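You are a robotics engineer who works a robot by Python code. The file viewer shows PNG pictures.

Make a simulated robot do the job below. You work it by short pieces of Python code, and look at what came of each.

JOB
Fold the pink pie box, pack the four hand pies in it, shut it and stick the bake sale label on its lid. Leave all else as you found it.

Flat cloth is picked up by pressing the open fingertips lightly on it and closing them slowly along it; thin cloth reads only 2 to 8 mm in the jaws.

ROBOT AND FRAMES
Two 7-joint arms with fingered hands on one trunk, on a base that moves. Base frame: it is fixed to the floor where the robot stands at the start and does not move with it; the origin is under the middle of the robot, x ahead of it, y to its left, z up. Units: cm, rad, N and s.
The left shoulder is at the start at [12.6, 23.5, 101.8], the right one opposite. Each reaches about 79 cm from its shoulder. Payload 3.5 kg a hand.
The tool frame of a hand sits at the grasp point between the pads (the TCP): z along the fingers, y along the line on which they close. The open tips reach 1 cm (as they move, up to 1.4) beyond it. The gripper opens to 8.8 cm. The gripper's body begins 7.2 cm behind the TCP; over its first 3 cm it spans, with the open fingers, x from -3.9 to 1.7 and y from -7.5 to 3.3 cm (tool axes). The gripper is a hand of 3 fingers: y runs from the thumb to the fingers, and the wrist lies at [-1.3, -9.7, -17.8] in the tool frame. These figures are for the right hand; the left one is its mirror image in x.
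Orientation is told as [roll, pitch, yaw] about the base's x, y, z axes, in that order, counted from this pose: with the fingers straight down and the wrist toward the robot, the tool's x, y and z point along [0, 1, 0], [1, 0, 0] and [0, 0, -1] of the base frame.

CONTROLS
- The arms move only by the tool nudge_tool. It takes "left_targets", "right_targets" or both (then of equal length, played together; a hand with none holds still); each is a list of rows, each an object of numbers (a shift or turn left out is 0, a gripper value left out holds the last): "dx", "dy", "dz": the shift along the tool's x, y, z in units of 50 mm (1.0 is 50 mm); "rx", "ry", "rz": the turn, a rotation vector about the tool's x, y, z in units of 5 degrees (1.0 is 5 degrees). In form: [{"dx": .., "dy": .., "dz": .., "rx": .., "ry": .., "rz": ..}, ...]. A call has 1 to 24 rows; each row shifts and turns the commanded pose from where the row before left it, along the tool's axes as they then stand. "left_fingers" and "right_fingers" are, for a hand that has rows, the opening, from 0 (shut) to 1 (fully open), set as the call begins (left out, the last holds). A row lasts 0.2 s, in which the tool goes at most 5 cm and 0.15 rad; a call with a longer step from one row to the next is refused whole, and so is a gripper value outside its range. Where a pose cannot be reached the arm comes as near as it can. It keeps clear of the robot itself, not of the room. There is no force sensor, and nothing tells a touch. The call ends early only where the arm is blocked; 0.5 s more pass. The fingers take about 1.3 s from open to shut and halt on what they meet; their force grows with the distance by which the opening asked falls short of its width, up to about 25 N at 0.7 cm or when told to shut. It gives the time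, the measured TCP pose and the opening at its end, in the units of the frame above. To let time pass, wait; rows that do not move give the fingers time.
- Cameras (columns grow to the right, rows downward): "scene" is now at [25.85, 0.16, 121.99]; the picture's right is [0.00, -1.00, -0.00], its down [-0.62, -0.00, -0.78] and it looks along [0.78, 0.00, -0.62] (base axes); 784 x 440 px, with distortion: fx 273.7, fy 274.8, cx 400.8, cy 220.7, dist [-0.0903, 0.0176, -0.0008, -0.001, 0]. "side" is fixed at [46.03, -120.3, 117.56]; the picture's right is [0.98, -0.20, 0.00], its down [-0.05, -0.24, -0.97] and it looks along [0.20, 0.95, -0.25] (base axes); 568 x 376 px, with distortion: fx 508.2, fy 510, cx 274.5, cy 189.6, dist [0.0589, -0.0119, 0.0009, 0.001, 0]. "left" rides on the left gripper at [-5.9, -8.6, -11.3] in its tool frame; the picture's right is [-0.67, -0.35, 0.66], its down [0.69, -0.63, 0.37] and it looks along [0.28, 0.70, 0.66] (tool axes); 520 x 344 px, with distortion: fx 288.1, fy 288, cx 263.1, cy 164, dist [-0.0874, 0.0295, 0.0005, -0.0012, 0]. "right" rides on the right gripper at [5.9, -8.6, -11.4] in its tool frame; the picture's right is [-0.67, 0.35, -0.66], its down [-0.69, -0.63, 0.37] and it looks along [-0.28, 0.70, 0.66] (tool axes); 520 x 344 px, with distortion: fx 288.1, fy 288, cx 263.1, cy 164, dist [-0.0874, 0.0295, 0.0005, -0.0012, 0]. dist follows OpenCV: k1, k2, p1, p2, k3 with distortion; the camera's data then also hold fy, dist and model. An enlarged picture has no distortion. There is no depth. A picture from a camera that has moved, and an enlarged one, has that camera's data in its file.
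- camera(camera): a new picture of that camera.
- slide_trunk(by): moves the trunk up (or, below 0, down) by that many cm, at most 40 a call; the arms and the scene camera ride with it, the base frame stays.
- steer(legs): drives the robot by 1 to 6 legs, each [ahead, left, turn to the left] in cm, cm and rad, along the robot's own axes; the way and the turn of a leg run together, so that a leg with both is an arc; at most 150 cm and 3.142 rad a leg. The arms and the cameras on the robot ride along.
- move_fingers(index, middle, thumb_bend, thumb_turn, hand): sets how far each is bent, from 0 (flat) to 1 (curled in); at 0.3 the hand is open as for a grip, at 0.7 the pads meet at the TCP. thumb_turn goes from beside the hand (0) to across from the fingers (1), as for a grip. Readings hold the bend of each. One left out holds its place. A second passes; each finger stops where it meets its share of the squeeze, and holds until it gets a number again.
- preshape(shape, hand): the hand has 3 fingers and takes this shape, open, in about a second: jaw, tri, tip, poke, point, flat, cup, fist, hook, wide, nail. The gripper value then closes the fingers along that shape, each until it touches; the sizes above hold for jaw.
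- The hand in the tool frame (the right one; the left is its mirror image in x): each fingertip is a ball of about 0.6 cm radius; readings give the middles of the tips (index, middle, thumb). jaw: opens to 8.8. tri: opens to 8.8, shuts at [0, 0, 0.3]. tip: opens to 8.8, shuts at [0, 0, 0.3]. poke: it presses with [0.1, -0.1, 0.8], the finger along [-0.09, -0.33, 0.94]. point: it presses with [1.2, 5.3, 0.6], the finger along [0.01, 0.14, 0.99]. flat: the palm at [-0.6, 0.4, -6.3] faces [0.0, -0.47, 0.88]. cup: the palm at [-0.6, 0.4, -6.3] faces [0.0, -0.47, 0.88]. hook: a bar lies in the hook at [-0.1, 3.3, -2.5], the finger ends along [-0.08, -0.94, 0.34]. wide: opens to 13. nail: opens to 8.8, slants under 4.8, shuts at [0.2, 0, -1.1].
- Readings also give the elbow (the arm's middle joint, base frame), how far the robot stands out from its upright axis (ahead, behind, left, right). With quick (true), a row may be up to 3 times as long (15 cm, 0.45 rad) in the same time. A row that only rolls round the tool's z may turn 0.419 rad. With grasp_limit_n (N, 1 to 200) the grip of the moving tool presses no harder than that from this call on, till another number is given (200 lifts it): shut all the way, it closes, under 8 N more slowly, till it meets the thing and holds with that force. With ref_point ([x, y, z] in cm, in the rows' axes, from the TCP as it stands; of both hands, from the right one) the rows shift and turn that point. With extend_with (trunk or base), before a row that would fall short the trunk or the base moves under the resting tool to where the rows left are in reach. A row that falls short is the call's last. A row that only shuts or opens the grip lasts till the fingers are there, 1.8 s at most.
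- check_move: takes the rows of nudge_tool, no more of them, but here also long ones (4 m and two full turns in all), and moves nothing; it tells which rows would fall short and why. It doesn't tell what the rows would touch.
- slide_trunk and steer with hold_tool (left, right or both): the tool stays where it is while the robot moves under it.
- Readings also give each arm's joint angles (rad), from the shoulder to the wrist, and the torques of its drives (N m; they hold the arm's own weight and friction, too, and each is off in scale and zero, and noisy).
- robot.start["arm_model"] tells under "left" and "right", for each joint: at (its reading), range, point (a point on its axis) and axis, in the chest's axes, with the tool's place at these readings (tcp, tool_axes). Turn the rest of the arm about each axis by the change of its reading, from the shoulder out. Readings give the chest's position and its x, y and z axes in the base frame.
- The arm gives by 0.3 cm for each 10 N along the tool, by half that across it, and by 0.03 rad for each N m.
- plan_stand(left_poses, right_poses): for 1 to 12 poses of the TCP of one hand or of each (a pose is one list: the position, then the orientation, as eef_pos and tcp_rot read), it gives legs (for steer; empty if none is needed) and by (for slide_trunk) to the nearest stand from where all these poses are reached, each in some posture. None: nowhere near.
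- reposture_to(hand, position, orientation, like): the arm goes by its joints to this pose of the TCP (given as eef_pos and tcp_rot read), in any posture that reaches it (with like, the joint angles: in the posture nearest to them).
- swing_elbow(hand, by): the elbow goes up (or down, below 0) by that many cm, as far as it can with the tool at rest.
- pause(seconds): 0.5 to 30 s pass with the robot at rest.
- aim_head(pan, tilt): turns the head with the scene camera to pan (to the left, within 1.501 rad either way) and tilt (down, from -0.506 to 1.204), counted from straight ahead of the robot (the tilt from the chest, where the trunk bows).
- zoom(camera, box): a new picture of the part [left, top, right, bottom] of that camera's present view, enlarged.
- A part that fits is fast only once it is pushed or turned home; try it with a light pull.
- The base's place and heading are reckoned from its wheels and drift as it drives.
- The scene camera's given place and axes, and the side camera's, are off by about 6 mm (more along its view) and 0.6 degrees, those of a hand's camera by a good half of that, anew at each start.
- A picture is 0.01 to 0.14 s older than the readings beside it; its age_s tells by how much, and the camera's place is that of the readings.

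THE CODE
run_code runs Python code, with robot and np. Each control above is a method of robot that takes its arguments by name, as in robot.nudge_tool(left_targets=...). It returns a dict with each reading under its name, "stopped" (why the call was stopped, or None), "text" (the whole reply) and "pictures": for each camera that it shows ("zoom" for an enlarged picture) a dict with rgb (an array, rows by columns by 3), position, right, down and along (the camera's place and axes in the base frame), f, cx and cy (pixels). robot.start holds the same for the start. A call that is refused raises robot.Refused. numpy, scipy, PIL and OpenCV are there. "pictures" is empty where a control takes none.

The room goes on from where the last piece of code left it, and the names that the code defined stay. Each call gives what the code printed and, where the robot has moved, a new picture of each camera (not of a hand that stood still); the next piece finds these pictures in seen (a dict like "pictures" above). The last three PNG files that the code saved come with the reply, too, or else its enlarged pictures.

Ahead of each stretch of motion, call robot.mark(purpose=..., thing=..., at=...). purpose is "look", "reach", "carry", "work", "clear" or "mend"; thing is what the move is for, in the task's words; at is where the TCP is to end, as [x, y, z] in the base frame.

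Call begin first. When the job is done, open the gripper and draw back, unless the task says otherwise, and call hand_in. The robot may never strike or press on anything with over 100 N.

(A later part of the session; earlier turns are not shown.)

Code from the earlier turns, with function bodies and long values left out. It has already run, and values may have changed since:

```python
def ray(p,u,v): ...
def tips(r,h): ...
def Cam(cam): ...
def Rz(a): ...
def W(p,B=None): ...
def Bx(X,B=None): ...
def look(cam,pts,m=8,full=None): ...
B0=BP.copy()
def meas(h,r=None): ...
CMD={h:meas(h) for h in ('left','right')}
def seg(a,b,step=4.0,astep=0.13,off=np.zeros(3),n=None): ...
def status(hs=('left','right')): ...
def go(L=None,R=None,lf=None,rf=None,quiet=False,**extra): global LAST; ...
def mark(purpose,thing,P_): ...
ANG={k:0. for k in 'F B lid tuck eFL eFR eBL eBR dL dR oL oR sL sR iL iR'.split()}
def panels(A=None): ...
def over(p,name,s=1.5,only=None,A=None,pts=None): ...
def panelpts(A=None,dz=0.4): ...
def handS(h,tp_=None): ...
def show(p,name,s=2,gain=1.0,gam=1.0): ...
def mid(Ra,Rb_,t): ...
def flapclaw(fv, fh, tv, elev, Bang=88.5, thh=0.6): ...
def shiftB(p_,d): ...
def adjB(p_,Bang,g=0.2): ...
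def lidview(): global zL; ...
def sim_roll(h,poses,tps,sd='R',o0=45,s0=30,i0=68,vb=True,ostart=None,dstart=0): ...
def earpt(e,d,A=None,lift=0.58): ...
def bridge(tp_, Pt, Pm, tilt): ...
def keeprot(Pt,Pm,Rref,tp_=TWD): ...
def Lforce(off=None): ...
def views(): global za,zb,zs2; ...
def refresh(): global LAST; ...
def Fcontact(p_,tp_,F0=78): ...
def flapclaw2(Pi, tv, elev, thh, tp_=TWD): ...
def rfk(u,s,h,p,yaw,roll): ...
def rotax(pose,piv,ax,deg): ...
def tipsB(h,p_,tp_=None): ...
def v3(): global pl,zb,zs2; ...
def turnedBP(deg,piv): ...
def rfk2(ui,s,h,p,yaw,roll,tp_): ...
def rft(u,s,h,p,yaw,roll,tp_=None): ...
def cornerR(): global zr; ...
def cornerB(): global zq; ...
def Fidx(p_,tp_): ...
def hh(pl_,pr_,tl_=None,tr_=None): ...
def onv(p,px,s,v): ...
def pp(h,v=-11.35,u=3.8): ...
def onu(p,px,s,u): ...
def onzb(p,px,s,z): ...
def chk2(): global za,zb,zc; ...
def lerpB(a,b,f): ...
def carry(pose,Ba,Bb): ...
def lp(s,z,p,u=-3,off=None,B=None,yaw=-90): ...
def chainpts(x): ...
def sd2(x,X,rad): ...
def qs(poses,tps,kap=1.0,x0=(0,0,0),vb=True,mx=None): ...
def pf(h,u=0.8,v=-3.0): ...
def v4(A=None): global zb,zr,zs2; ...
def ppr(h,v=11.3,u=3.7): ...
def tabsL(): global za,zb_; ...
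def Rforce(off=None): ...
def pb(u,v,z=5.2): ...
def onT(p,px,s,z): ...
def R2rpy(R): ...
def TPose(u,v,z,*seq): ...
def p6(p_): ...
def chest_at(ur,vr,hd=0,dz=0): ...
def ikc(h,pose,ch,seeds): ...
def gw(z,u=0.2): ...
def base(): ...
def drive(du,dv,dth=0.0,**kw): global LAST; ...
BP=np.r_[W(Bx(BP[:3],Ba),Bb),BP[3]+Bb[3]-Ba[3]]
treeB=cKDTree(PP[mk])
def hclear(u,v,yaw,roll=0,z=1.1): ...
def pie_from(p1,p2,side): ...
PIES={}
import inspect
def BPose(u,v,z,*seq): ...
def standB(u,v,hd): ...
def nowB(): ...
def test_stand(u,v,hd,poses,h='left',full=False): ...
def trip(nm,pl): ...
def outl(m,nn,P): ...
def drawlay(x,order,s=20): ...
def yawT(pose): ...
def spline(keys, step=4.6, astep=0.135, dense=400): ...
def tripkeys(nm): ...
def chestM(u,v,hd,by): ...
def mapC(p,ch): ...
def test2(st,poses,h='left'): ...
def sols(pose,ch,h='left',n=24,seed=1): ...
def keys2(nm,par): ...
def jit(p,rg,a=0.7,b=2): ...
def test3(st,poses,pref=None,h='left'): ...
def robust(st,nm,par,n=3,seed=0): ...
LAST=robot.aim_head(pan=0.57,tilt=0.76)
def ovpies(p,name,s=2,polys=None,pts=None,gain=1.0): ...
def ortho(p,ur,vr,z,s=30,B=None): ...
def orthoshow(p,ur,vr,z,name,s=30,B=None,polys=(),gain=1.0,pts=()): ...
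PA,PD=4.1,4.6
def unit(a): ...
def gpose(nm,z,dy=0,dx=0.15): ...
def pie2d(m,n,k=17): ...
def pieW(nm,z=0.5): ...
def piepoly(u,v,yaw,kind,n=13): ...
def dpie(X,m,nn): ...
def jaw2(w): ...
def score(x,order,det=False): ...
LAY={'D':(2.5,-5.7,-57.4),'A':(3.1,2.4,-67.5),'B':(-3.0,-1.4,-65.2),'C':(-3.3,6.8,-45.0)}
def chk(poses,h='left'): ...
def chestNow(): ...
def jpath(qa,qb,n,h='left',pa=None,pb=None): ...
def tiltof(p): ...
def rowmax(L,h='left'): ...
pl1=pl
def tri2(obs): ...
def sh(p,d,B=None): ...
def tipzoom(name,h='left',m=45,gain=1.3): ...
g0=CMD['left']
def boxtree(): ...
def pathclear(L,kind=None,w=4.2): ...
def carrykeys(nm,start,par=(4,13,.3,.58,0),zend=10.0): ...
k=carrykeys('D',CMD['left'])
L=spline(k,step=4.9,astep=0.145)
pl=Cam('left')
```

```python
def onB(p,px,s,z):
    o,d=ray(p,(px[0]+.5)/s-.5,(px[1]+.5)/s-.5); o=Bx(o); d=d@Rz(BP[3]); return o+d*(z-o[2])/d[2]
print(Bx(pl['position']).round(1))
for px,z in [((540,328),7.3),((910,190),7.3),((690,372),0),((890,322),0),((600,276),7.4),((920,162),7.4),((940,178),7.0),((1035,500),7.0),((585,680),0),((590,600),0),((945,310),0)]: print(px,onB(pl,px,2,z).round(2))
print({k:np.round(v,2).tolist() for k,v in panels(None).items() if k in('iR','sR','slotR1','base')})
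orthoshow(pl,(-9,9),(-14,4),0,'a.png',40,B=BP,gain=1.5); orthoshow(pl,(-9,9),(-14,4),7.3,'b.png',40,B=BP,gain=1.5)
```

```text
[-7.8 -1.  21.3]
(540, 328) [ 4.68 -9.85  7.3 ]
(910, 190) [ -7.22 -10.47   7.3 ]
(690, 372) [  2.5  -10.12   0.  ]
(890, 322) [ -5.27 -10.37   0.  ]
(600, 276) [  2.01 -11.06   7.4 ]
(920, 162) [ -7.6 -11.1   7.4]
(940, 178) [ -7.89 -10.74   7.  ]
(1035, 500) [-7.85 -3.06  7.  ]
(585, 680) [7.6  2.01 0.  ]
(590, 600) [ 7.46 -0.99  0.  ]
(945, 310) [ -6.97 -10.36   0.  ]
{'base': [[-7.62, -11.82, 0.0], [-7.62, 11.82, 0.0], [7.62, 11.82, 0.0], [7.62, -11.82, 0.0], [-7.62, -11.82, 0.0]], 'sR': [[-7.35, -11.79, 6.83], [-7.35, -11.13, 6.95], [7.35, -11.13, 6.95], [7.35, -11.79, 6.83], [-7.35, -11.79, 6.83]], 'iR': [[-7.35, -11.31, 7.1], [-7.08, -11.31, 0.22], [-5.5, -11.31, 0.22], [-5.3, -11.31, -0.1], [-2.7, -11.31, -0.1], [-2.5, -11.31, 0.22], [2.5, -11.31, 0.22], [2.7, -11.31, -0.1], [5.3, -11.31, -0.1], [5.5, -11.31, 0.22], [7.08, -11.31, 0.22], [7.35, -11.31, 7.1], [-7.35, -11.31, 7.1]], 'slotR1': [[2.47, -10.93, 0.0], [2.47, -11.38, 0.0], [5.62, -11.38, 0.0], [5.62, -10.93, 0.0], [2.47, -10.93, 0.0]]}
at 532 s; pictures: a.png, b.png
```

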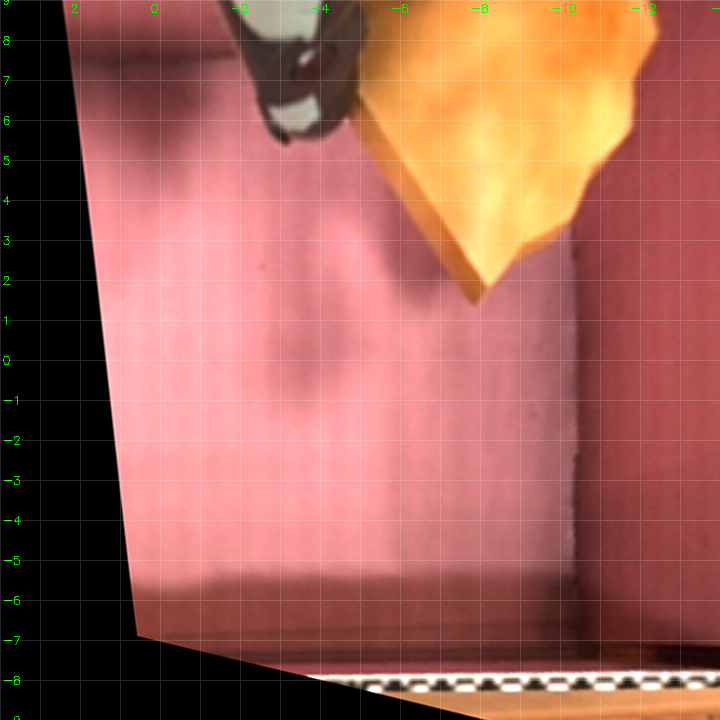

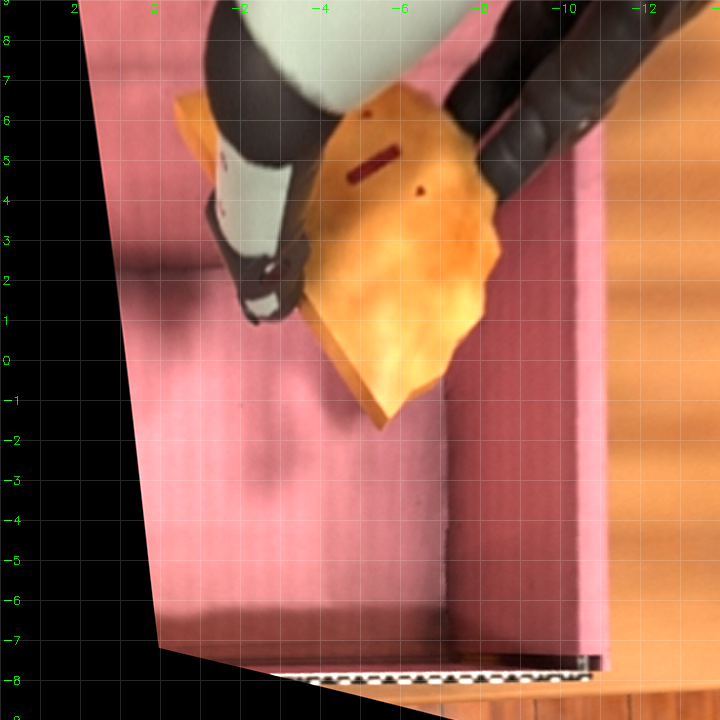

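```python
BP_scene=BP.copy(); BP=BP.copy(); BP[:3]=W([0,0.55,0])
def inhand(p,kind,name):
    P_,R=meas('left'); b=Bx(P_); y=Rz(-BP[3])@R[:,1]; yw=np.degrees(np.arctan2(y[1],y[0]))
    m,nn,P=piepoly(b[0],b[1],yw,kind,17); z=b[2]-0.3
    orthoshow(p,(b[0]-7,b[0]+7),(b[1]-7,b[1]+7),z,name,50,B=BP,polys=[W(np.c_[P,np.full(len(P),z)])],pts=tips(LAST,'left'),gain=1.2)
inhand(pl,'D','a.png')
```

```text
at 532 s; pictures: a.png
```

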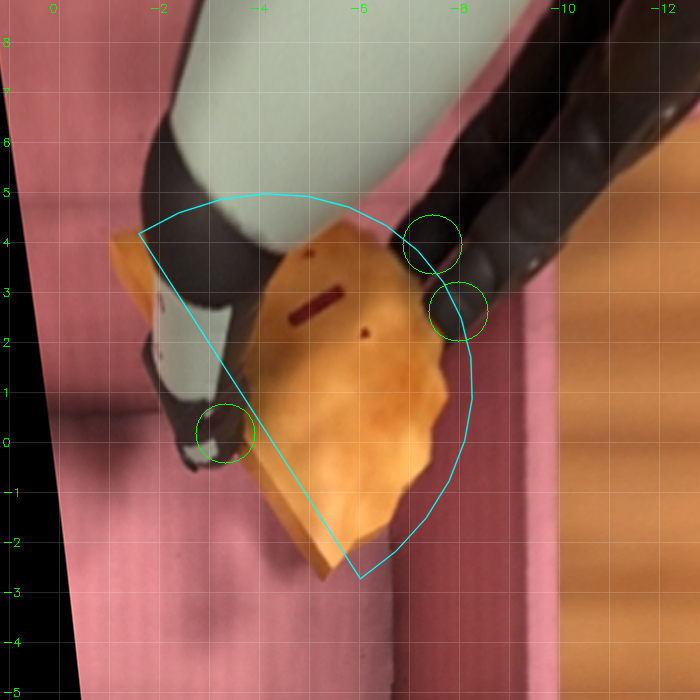

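```python
yw=LAY['D'][2]
L=[BPose(2.3,-5.7,7.0,'z',yw),BPose(2.55,-5.85,4.0,'z',yw),BPose(2.55,-5.85,2.0,'z',yw),BPose(2.55,-5.85,1.1,'z',yw)]
print(chk(L),pathclear(L,'D',4.0),pathclear(L[-2:],None,5.3)[-1:])
mark('carry','hand pie',L[-1][0]); go(L,quiet=True); status(('left',)); tipzoom('a.png',m=70,gain=1.6)
```

```text
ok [(0, 1.2, 'middle'), (1, 0.7, 'index'), (2, 0.6, 'index'), (3, 0.8, 'index')] [(1, 0.6, 'index')]
left tcp [ 2.59 -5.89  1.15] err [ 0.04 -0.04  0.05] [-0.1 -0.   0. ] w 3.97 bend [0.55, 0.53, 0.51, 1.0]
   tips [[3.37, -8.05, 0.87], [4.67, -7.4, 0.84], [0.93, -3.39, 0.89]] tq [11.97, 2.68, 3.4, -0.8, -0.17, -0.3, 0.06] q [1.47, 0.03, -1.6, 1.0, 1.12, -0.84, 1.16] elb [-3. 30. 30.]
at 533 s; pictures: scene, left, side, a.png
```

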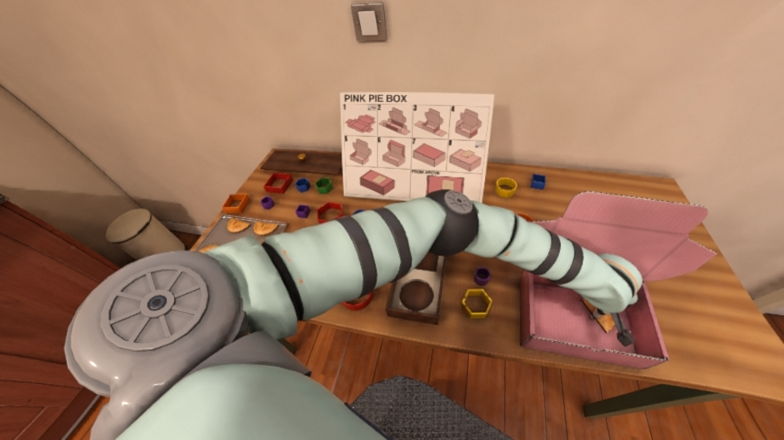

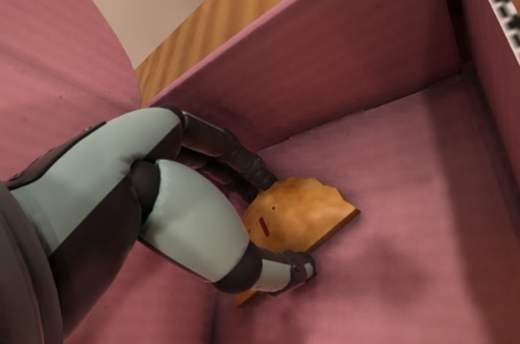

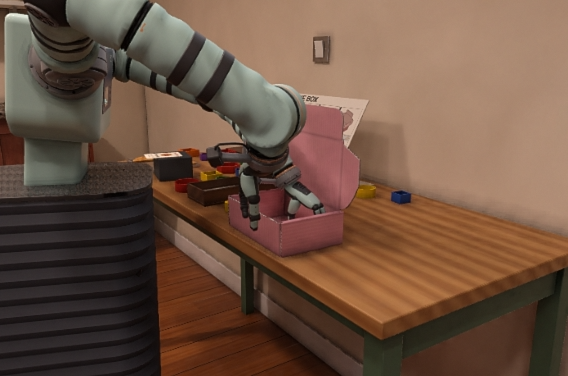

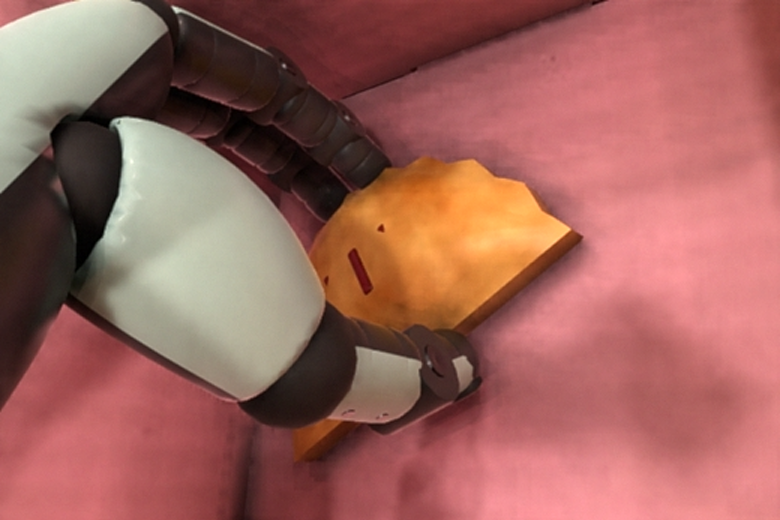

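```python
pl2=Cam('left')
for z in (-0.3,0,0.3): print(z,onB(pl2,(365,109),1,z).round(2),onB(pl2,(289,137),1,z).round(2),onB(pl,(890,322),2,z).round(2),onB(pl,(810,340),2,z).round(2))
def backkeys(nm,start,par=(4,13,.3,.58,0),zend=4.5,g=None):
    um,zm,f1,f2,tl=par; g=gpose(nm,zend) if g is None else g; y0=yawT(g); y1=yawT(start); s0=Bx(start[0]); g0=Bx(g[0],B0)
    return [start,BPose(s0[0]-0.1,s0[1]+0.1,4.5,'z',y1+2.1),BPose(s0[0]*0.6,s0[1]*0.9+1.0,10.0,'z',y1+3),BPose(-0.5,19,12,'z',y0+(y1-y0)*0.88),TPose(um,52,zm,'y',-tl,'z',y0+(y1-y0)*f2),TPose(um-1,78,zm,'y',-tl,'z',y0+(y1-y0)*f1),TPose(g0[0]+0.3,g0[1]-3,10,'z',y0-4),g]
L=spline(backkeys('A',CMD['left']),step=4.9,astep=0.145); print(len(L),rowmax(L),pathclear(L,None,5.3))
k=carrykeys('A',L[-1])
print(chk(L[:24]),chk(L[1::2]+[gpose('A',1.1)]+k[1:]+[BPose(*LAY['A'][:2],1.0,'z',LAY['A'][2])]))
```

```text
-0.3 [ -2.31 -11.29  -0.3 ] [  2.84 -11.27  -0.3 ] [ -5.24 -11.06  -0.3 ] [ -2.43 -11.05  -0.3 ]
0 [ -2.42 -11.07   0.  ] [  2.61 -11.04   0.  ] [ -5.27 -10.92   0.  ] [ -2.5  -10.92   0.  ]
0.3 [ -2.53 -10.84   0.3 ] [  2.38 -10.81   0.3 ] [ -5.31 -10.79   0.3 ] [ -2.57 -10.79   0.3 ]
25 (4.89, 0.145) [(0, 0.6, 'index'), (1, 1.2, 'middle'), (2, 2.2, 'middle'), (3, 3.2, 'middle'), (4, 3.5, 'thumb'), (5, 3.8, 'middle'), (6, 3.1, 'middle'), (7, 3.1, 'middle')]
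ok ok
at 533 s; pictures: scene, side
```

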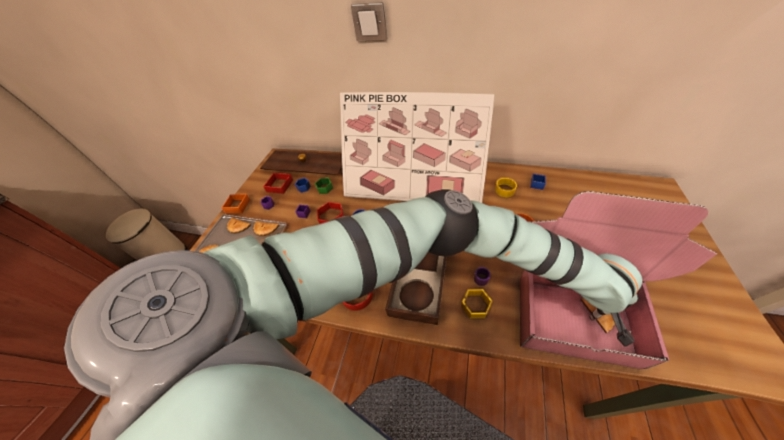

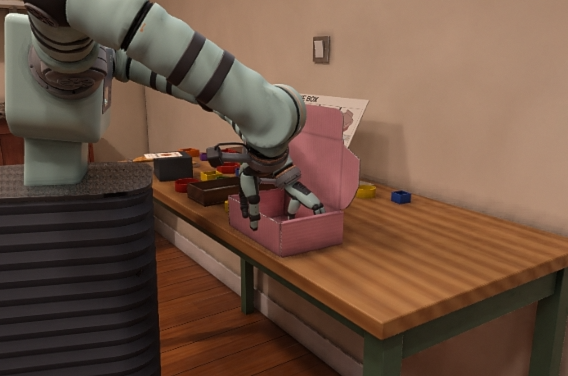

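```python
def release_and_fetch(L,nsplit=7,lf0=0.6,lf1=0.78):
    c=CMD['left']; mark('clear','hand pie',L[nsplit-1][0])
    if not go([c,c]+L[:nsplit],lf=lf0,quiet=True): return
    global pbox; pbox=Cam('left')
    r=chk(L[nsplit:]); print('rest',r)
    if r=='ok':
        mark('reach','hand pie',L[-1][0]); go(L[nsplit:],lf=lf1,quiet=True)
    status(('left',)); print(LAST['time'])
c=CMD['left']; L=[sh(c,[0,0,1.2])]+spline([sh(c,[0,0,1.2])]+backkeys('A',c)[1:],step=4.9,astep=0.145)
release_and_fetch(L,8)
pl=Cam('left'); tp_=tips(LAST,'left')
m=PIES['A'][0]; orthoshow(pl,(-14,2),(100,116),0.8,'b.png',40,polys=[pieW('A',0.8)],pts=tp_)
def boxview(name='a.png'):
    zb=look('scene',W(np.array([[u,v,z] for u in(-8,8) for v in(-13,13) for z in (0,8)])),10); show(zb,name,1.5); return zb
zb=boxview()
```

```text
rest ok
left tcp [-3.08 95.51  4.5 ] err [ 0.4  -0.21  0.  ] [ 0.2 -0.2 -0.4] w 6.72 bend [0.39, 0.39, 0.4, 0.99]
   tips [[-2.36, 99.44, 4.19], [-3.78, 99.58, 4.11], [-3.35, 91.37, 4.27]] tq [1.43, 9.3, 1.9, -3.06, -0.17, -0.29, 0.11] q [1.01, 1.95, -2.16, 1.51, 1.23, -0.59, 2.36] elb [-17.  75.  46.]
540.4
at 540 s; pictures: scene, left, side, b.png, a.png
```

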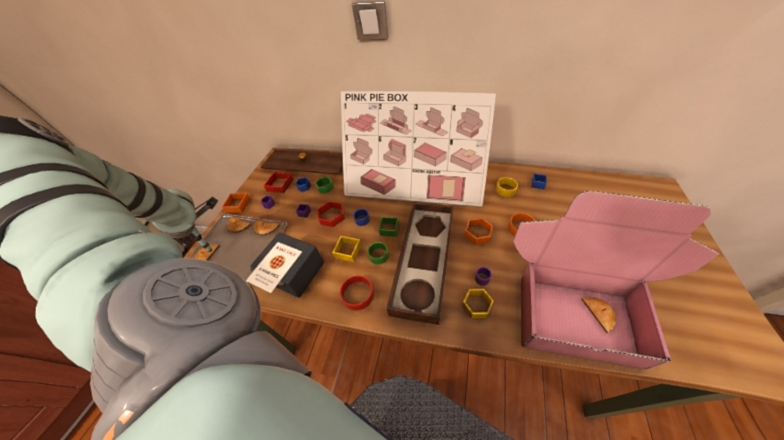

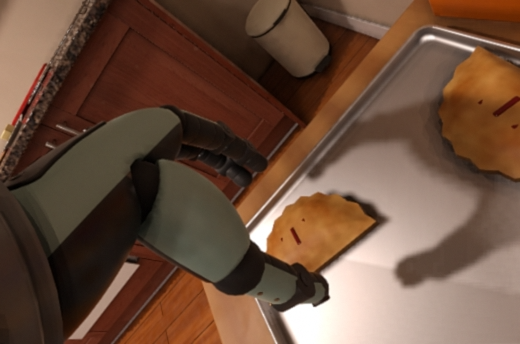

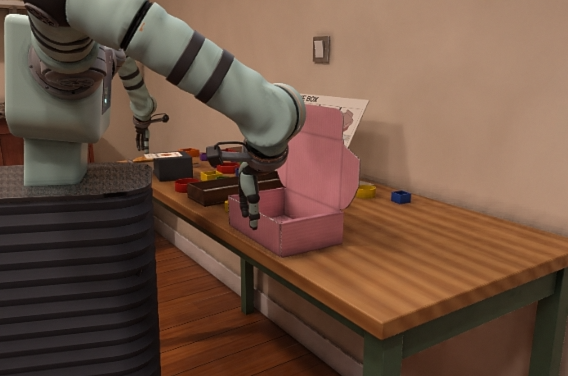

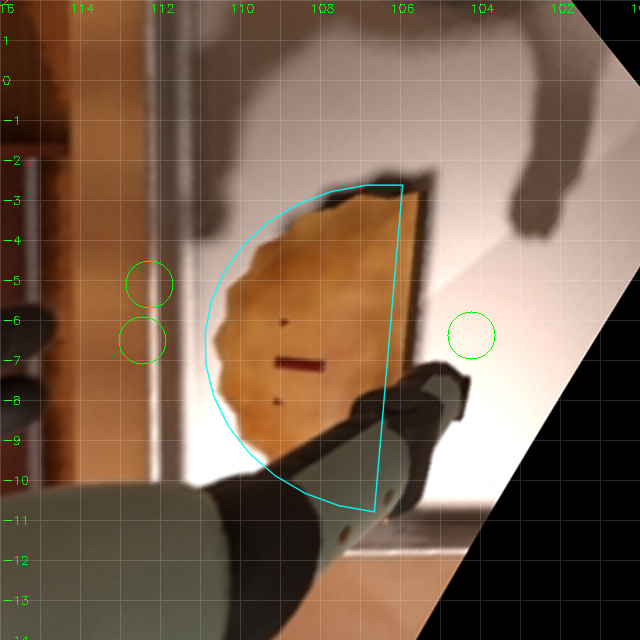

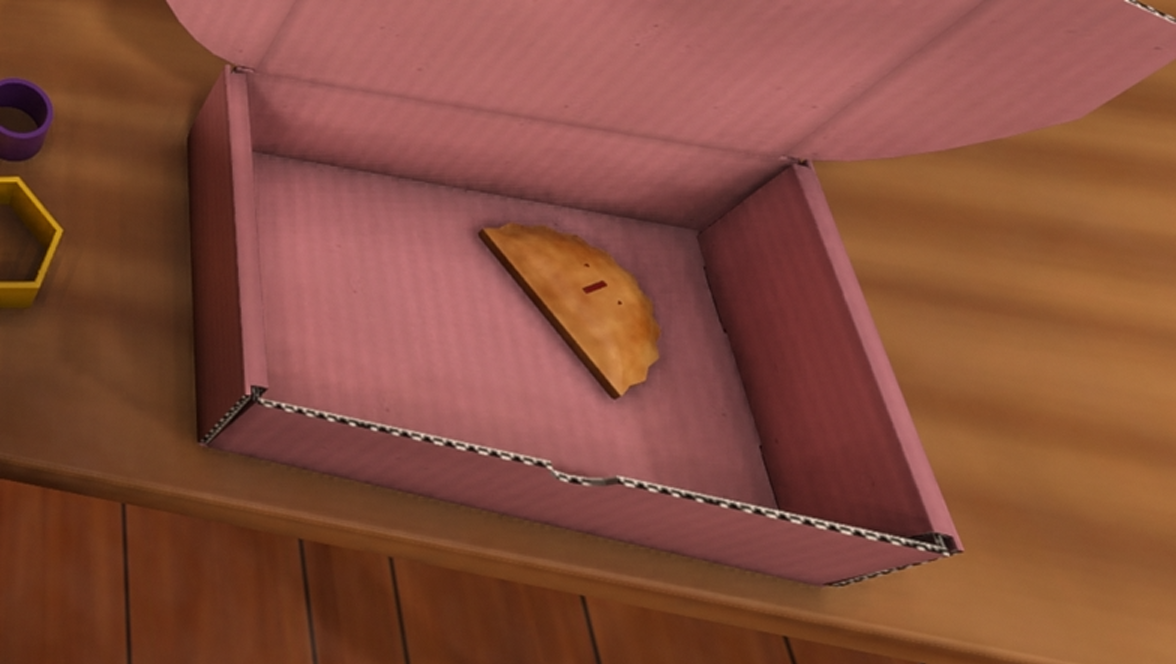

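```python
zA=look('left',W(np.array([[-11,113,1],[-1,113,1],[-1,104,0],[-11,104,0]]),B0),5); show(zA,'a.png',1.5)
print(Bx(zA['position'],B0).round(1))
orthoshow(zA,(-11,0),(104,115),0.9,'b.png',60,pts=tips(LAST,'left'))
orthoshow(pl1,(-2,11),(104,115),0.9,'c.png',60)
```

```text
[-1.  98.9 15.7]
at 540 s; pictures: a.png, b.png, c.png
```

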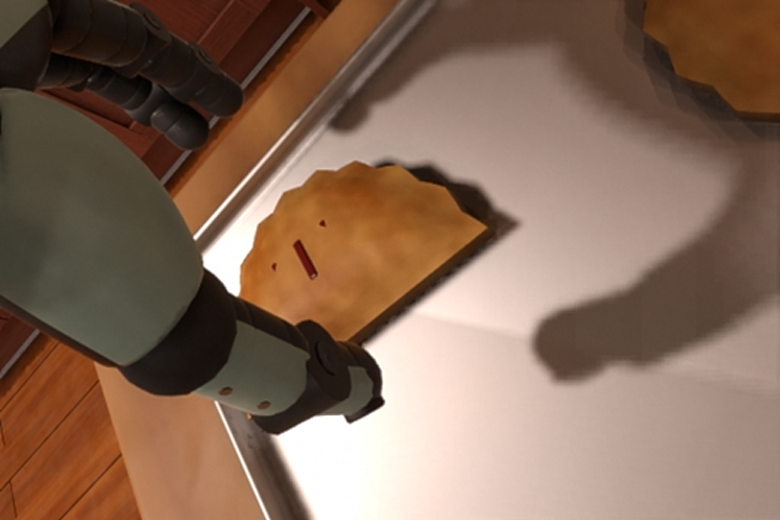

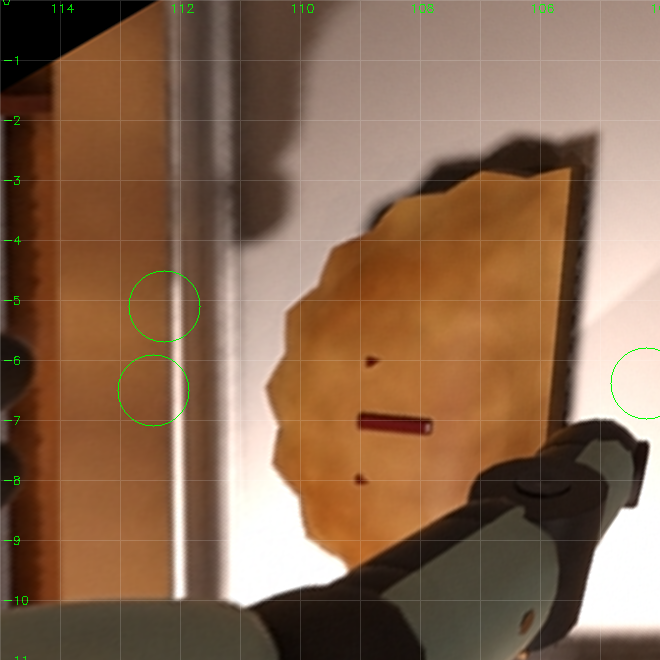

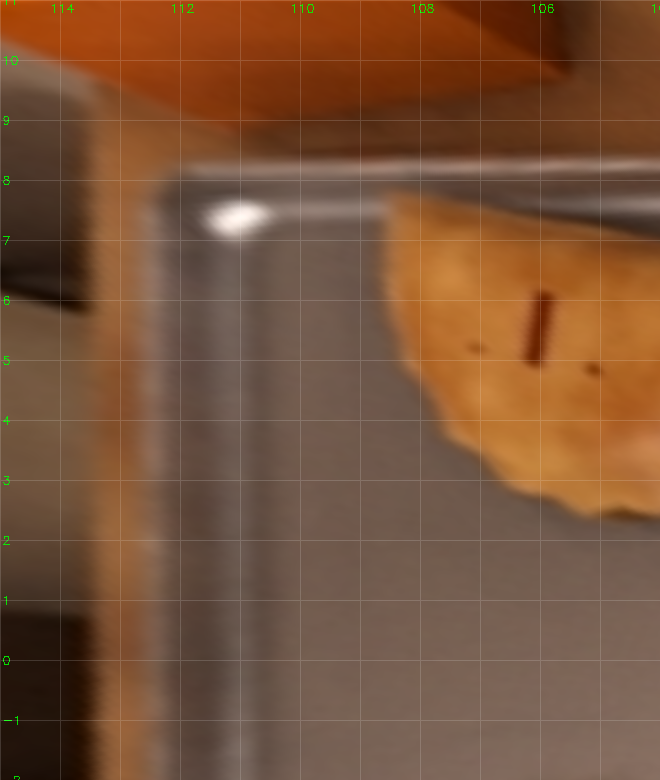

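```python
def errT(): return Bx(meas('left')[0],B0)-Bx(CMD['left'][0],B0)
e=errT(); print(e)
L=[TPose(-6.58-e[0],107.62-e[1],z,'z',87.5) for z in (3.3,2.4)]
mark('reach','hand pie',L[-1][0]); go(L,lf=0.635,quiet=True); print(Bx(tips(LAST,'left'),B0).round(2),errT().round(2),LAST['left_width'],LAST['left_joint torques'])
z_=tipzoom('a.png',m=50,gain=1.0); orthoshow(z_,(-11,0),(103,114),0.9,'b.png',60,pts=tips(LAST,'left'))
```

```text
[ 0.388 -0.22   0.   ]
[[ -6.02 110.8    1.7 ]
 [ -7.45 110.97   1.69]
 [ -6.84 104.11   1.73]] [ 0.31 -0.3  -0.44] 5.5 [1.68, 10.67, 1.11, -3.08, -0.12, -0.3, 0.08]
at 541 s; pictures: scene, left, side, a.png, b.png
```

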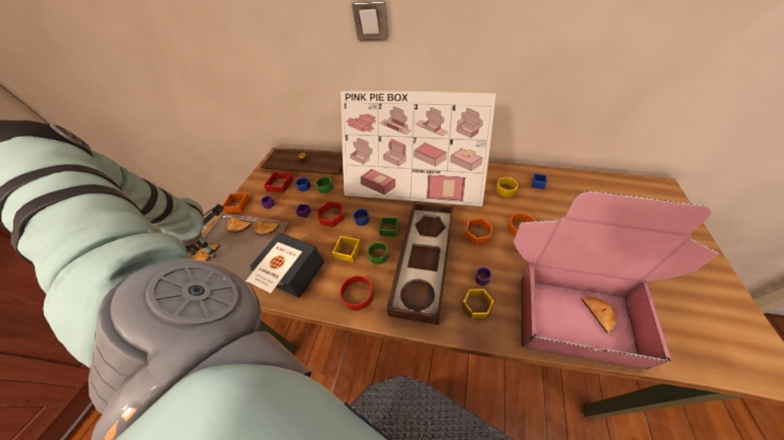

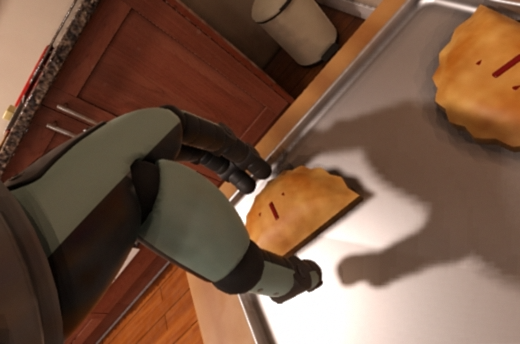

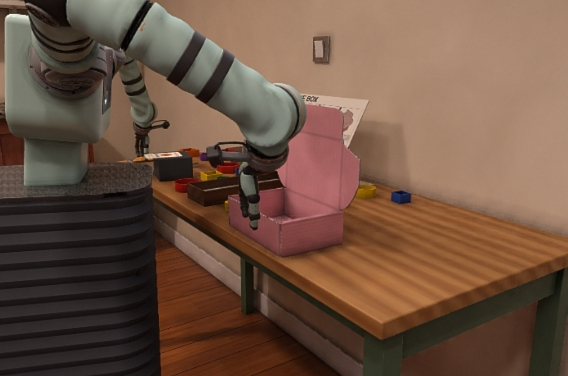

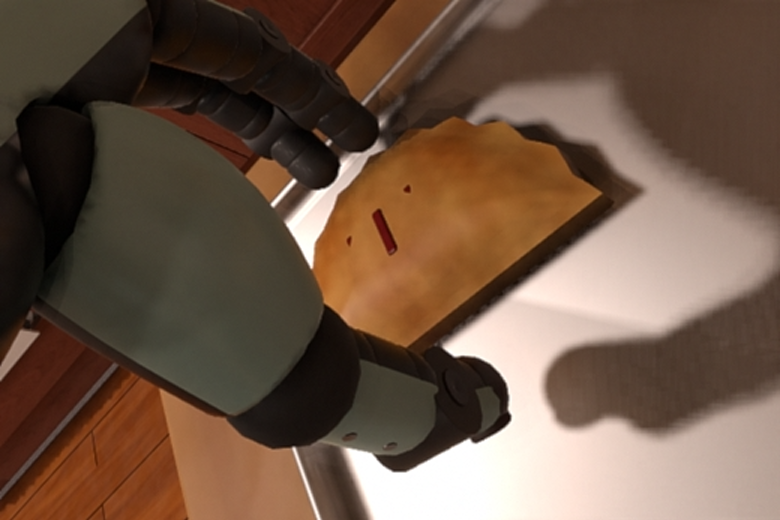

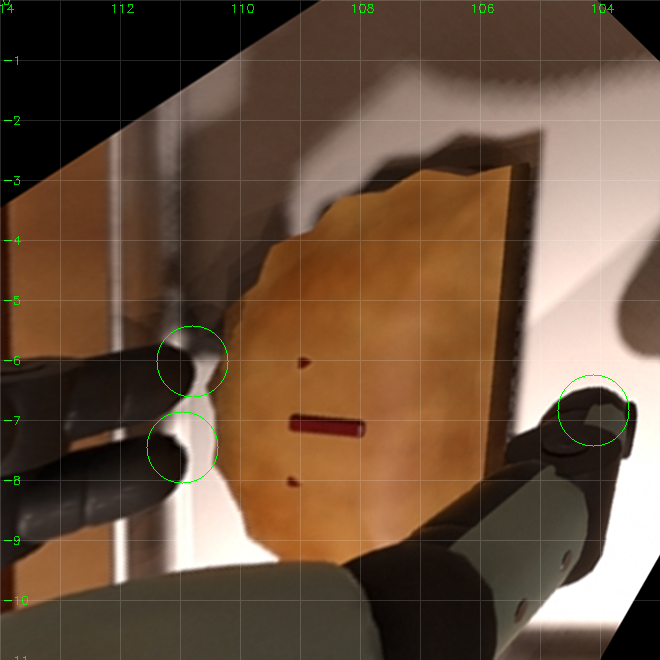

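```python
c=CMD['left']; L=[sh(c,[0,0,-0.4]),sh(c,[0,-0.1,-0.8])]
go(L,quiet=True); print(Bx(tips(LAST,'left'),B0).round(2),errT().round(2),LAST['left_width'],LAST['left_joint torques'])
tz=Bx(tips(LAST,'left'),B0)[:,2]
if tz.max()<1.02:
    g_=sh(CMD['left'],[0,0,0.05]); go([g_]*3,lf=0.3,quiet=True,grasp_limit_n=5); print(Bx(tips(LAST,'left'),B0).round(2),errT().round(2),LAST['left_width'],LAST['left_joint torques'])
z_=tipzoom('a.png',m=50,gain=1.0)
```

```text
[[ -6.18 111.02   1.23]
 [ -7.52 111.1    1.21]
 [ -6.92 104.19   1.24]] [ 0.24 -0.07 -0.12] 5.49 [1.09, 10.05, 1.03, -3.09, -0.16, -0.21, 0.12]
at 542 s; pictures: scene, left, side, a.png
```

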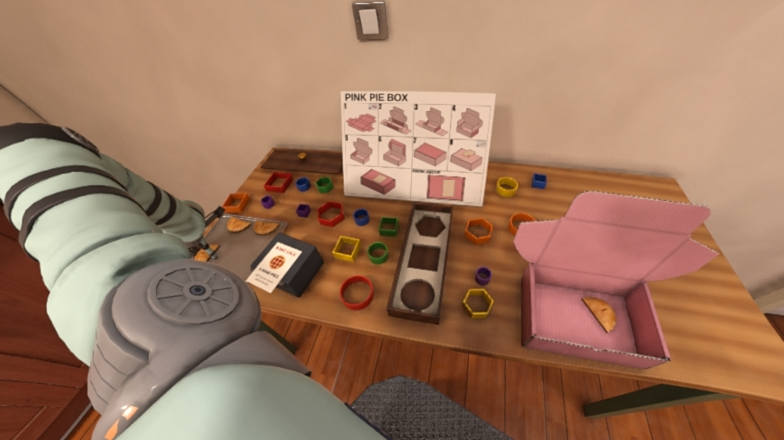

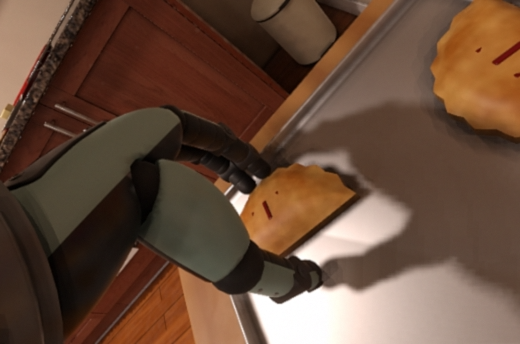

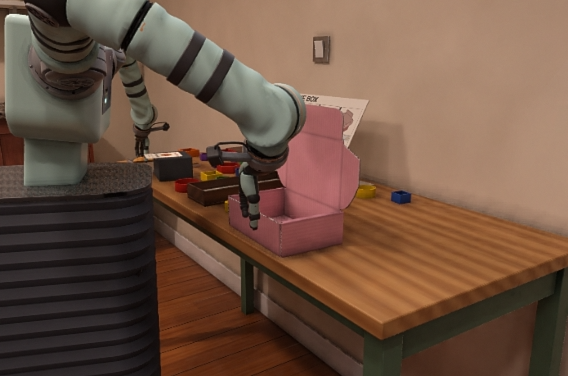

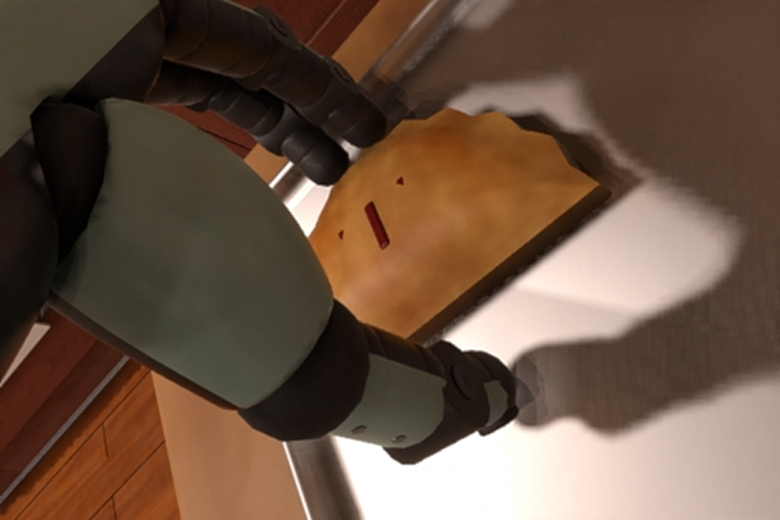

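```python
c=CMD['left']; go([sh(c,[0,-0.25,-0.4])],quiet=True); print(Bx(tips(LAST,'left'),B0).round(2),errT().round(2),LAST['left_width'],LAST['left_joint torques'])
tz=Bx(tips(LAST,'left'),B0)[:,2]
if tz.max()<1.0:
    g_=sh(CMD['left'],[0,0,0.03]); go([g_]*3,lf=0.3,quiet=True,grasp_limit_n=5); print(Bx(tips(LAST,'left'),B0).round(2),errT().round(2),LAST['left_width'],LAST['left_joint torques'])
z_=tipzoom('a.png',m=50,gain=1.0)
```

```text
[[ -6.09 110.67   0.88]
 [ -7.43 110.75   0.86]
 [ -6.84 103.83   0.89]] [ 0.32 -0.17 -0.07] 5.49 [1.08, 9.21, 0.75, -2.59, 0.04, -0.04, 0.04]
[[ -6.07 109.87   0.99]
 [ -7.51 109.95   1.02]
 [ -7.01 104.42   1.07]] [ 0.19 -0.23  0.02] 4.16 [1.48, 10.52, 0.8, -2.88, -0.04, -0.21, 0.05]
at 544 s; pictures: scene, left, side, a.png
```

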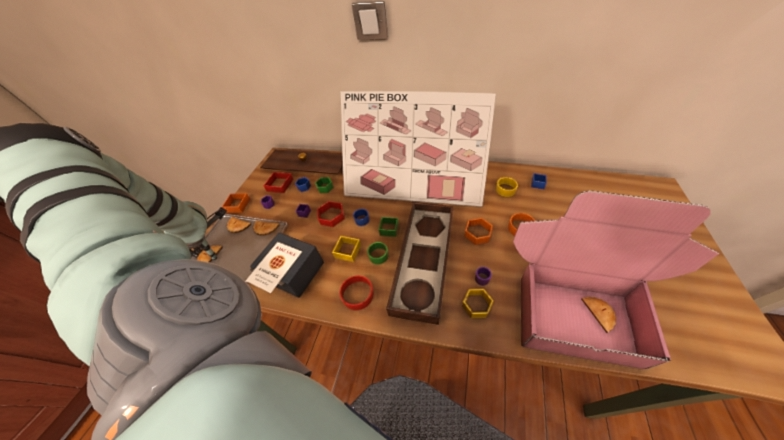

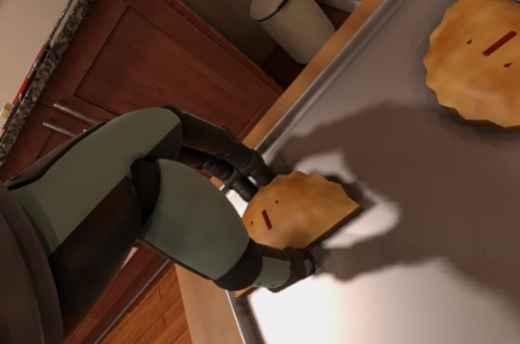

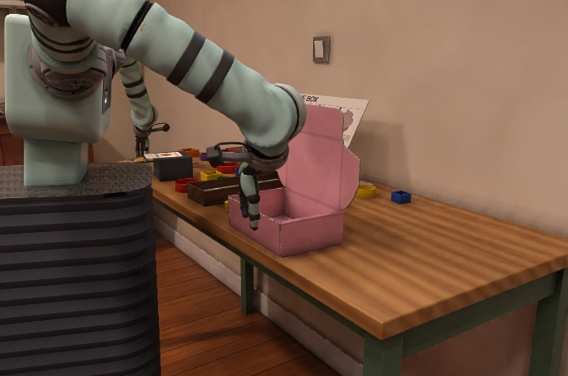

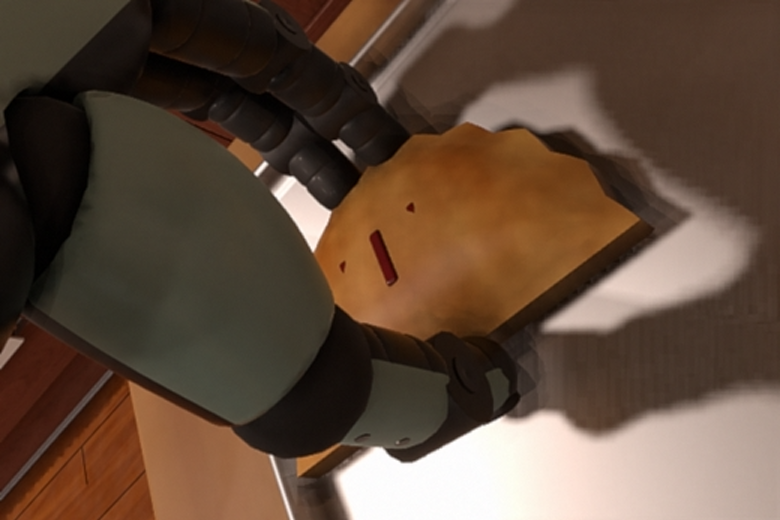

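```python
def lift_and_carry(nm,pars=((4,13,.3,.58,0),(6,13,.3,.58,0),(4,14,.2,.5,0),(6,14,.4,.65,0),(6,14,.1,.45,8),(8,15,.3,.6,10))):
    g0=CMD['left']; L=[sh(g0,[0,0,z]) for z in (0.7,1.8,3.2)]; w0=LAST['left_width']
    mark('carry','hand pie',BPose(*LAY[nm][:2],1.1)[0]); go(L,quiet=True); print('w',w0,LAST['left_width']); tipzoom('b.png')
    if abs(LAST['left_width']-w0)>0.25: return
    u,v,yw=LAY[nm]
    for par in pars:
        k=carrykeys(nm,CMD['left'],par); ue=min(u,2.0); k[-1]=BPose(ue,v,10.0,'z',yw); k[-2]=BPose(ue*0.5,v+3.5,11.8,'z',yw+2); L=spline(k,step=4.9,astep=0.145)
        r1=chk(L[:24]); r2=chk(L[1::2]+[L[-1],BPose(u,v,1.0,'z',yw)]); pc=pathclear(L,nm); print(par,len(L),r1,r2,pc)
        if r1=='ok' and r2=='ok' and min([x[1] for x in pc]+[9])>1.0: break
    else: return
    go(L,quiet=True); status(('left',)); print(LAST['time'])
    global pl; pl=Cam('left'); inhand(pl,nm,'a.png'); orthoshow(pl,(-9,9),(-13,13),0.85,'c.png',35,B=BP,gain=1.5,polys=[W(np.c_[piepoly(*LAY[n],n)[2],np.full(13,.85)]) for n in LAY]+[W(np.array([[7.47,10.95,0],[7.47,-10.95,0],[-7.47,-10.95,0],[-7.47,10.95,0]]))])
lift_and_carry('A')
```

```text
w 4.16 4.13
(4, 13, 0.3, 0.58, 0) 23 ok ok [(18, 3.4, 'middle'), (19, 3.5, 'middle'), (20, 3.9, 'middle'), (21, 3.1, 'middle'), (22, 1.8, 'pie')]
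left tcp [ 1.63  2.29 10.  ] err [-0.37 -0.11  0.  ] [ 0.2 -0.1  0.1] w 4.09 bend [0.52, 0.52, 0.52, 1.0]
   tips [[2.1, -0.38, 9.72], [3.44, 0.17, 9.76], [0.59, 4.86, 9.76]] tq [13.59, 4.02, 6.56, -0.12, -0.22, 0.21, 0.11] q [1.57, 0.45, -1.53, 1.61, 1.22, -0.96, 1.14] elb [ 3. 39. 36.]
550.0
at 550 s; pictures: scene, left, side, b.png, a.png, c.png
```

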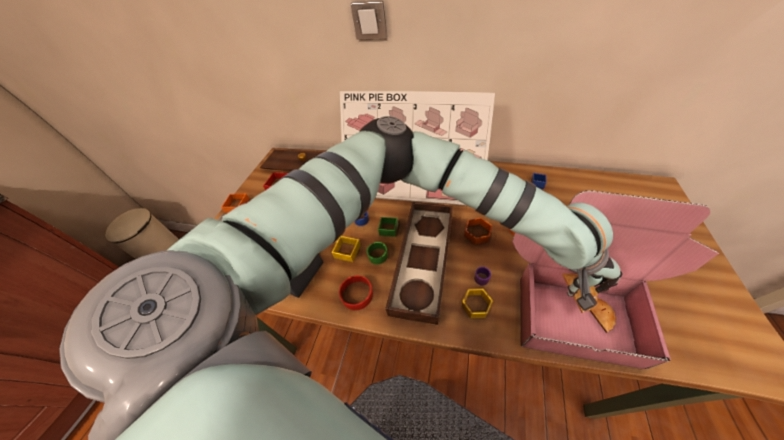

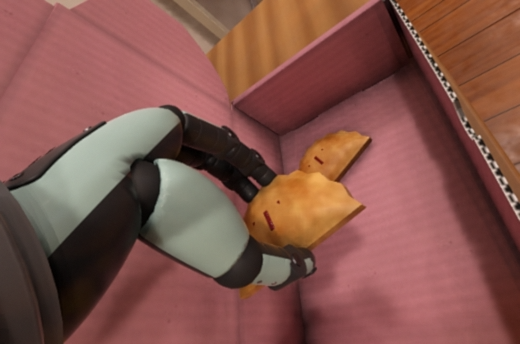

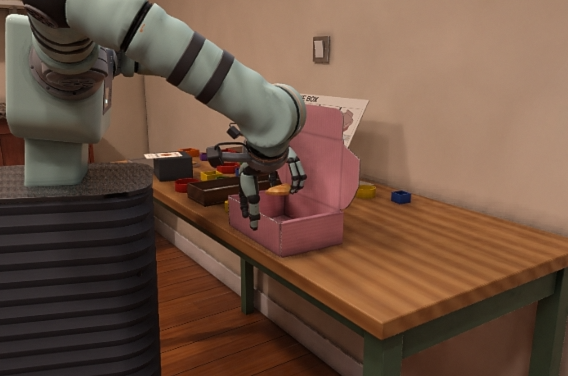

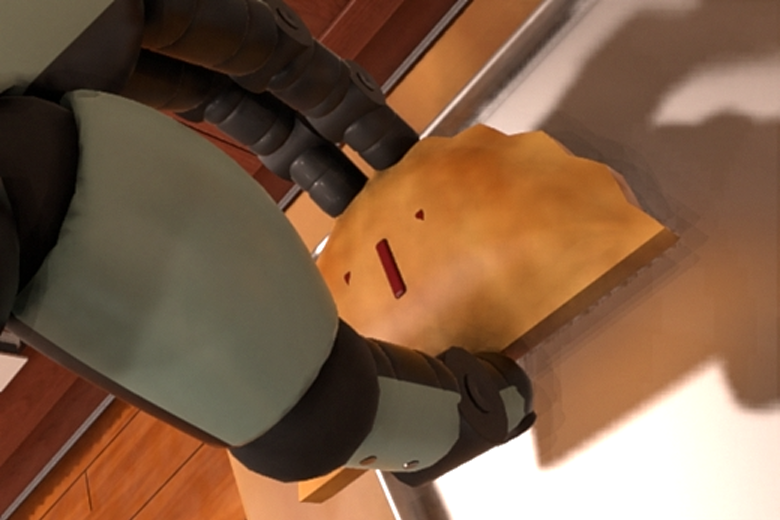

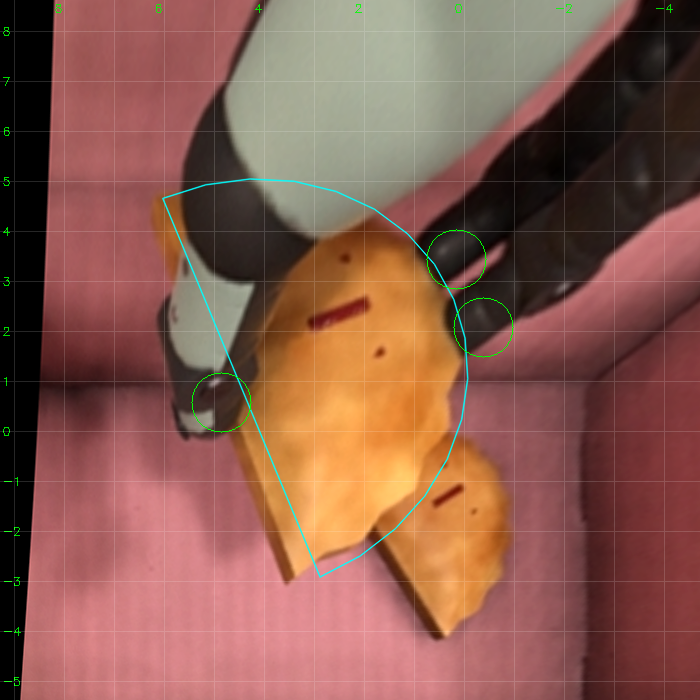

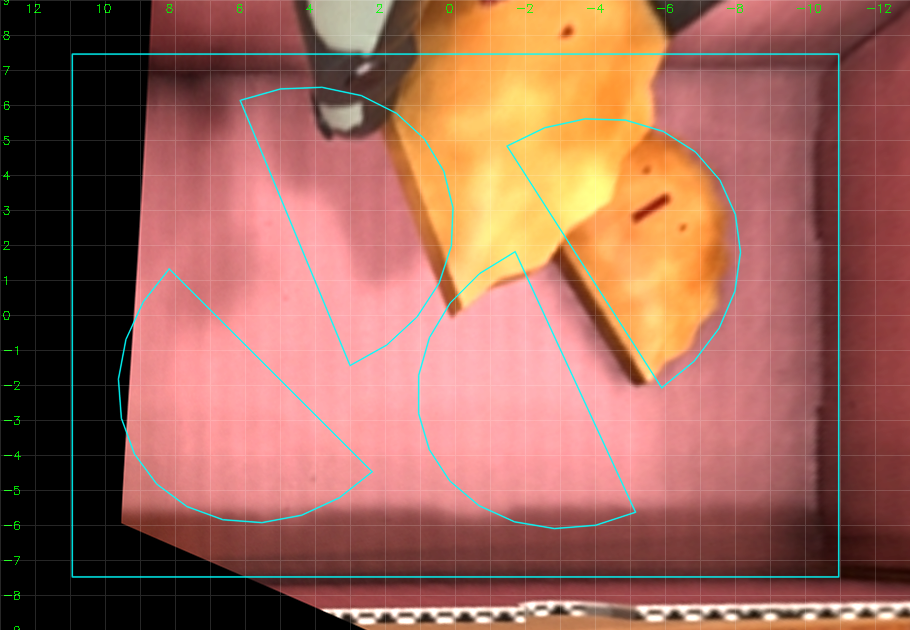

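```python
def errB(): return Bx(meas('left')[0])-Bx(CMD['left'][0])
def lower(nm,u,v,yw,zf):
    c=Bx(CMD['left'][0])
    L=[BPose((c[0]+u)/2,v,6.5,'z',yw),BPose(u,v,3.2,'z',yw)]; print(chk(L),pathclear(L,nm,4.1))
    go(L,quiet=True); e=errB(); print(e.round(2))
    L=[BPose(u-e[0]*.7,v-e[1]*.7,2.0,'z',yw),BPose(u-e[0]*.7,v-e[1]*.7,zf,'z',yw)]; go(L,quiet=True); status(('left',)); tipzoom('a.png',m=90,gain=1.6)
lower('A',3.05,2.45,-67.5,1.2)
```

```text
ok [(0, 1.3, 'pie'), (1, 0.7, 'pie')]
[ 0.06 -0.02 -0.04]
left tcp [2.93 2.3  1.24] err [-0.08 -0.16  0.04] [ 0.   0.  -0.1] w 4.09 bend [0.52, 0.52, 0.52, 1.0]
   tips [[3.39, -0.36, 0.97], [4.74, 0.18, 1.0], [1.9, 4.87, 0.99]] tq [13.81, 2.66, 5.32, 0.14, -0.14, 0.08, 0.13] q [1.4, 0.35, -1.59, 1.41, 1.04, -0.79, 1.05] elb [ 1. 39. 31.]
at 552 s; pictures: scene, left, side, a.png
```

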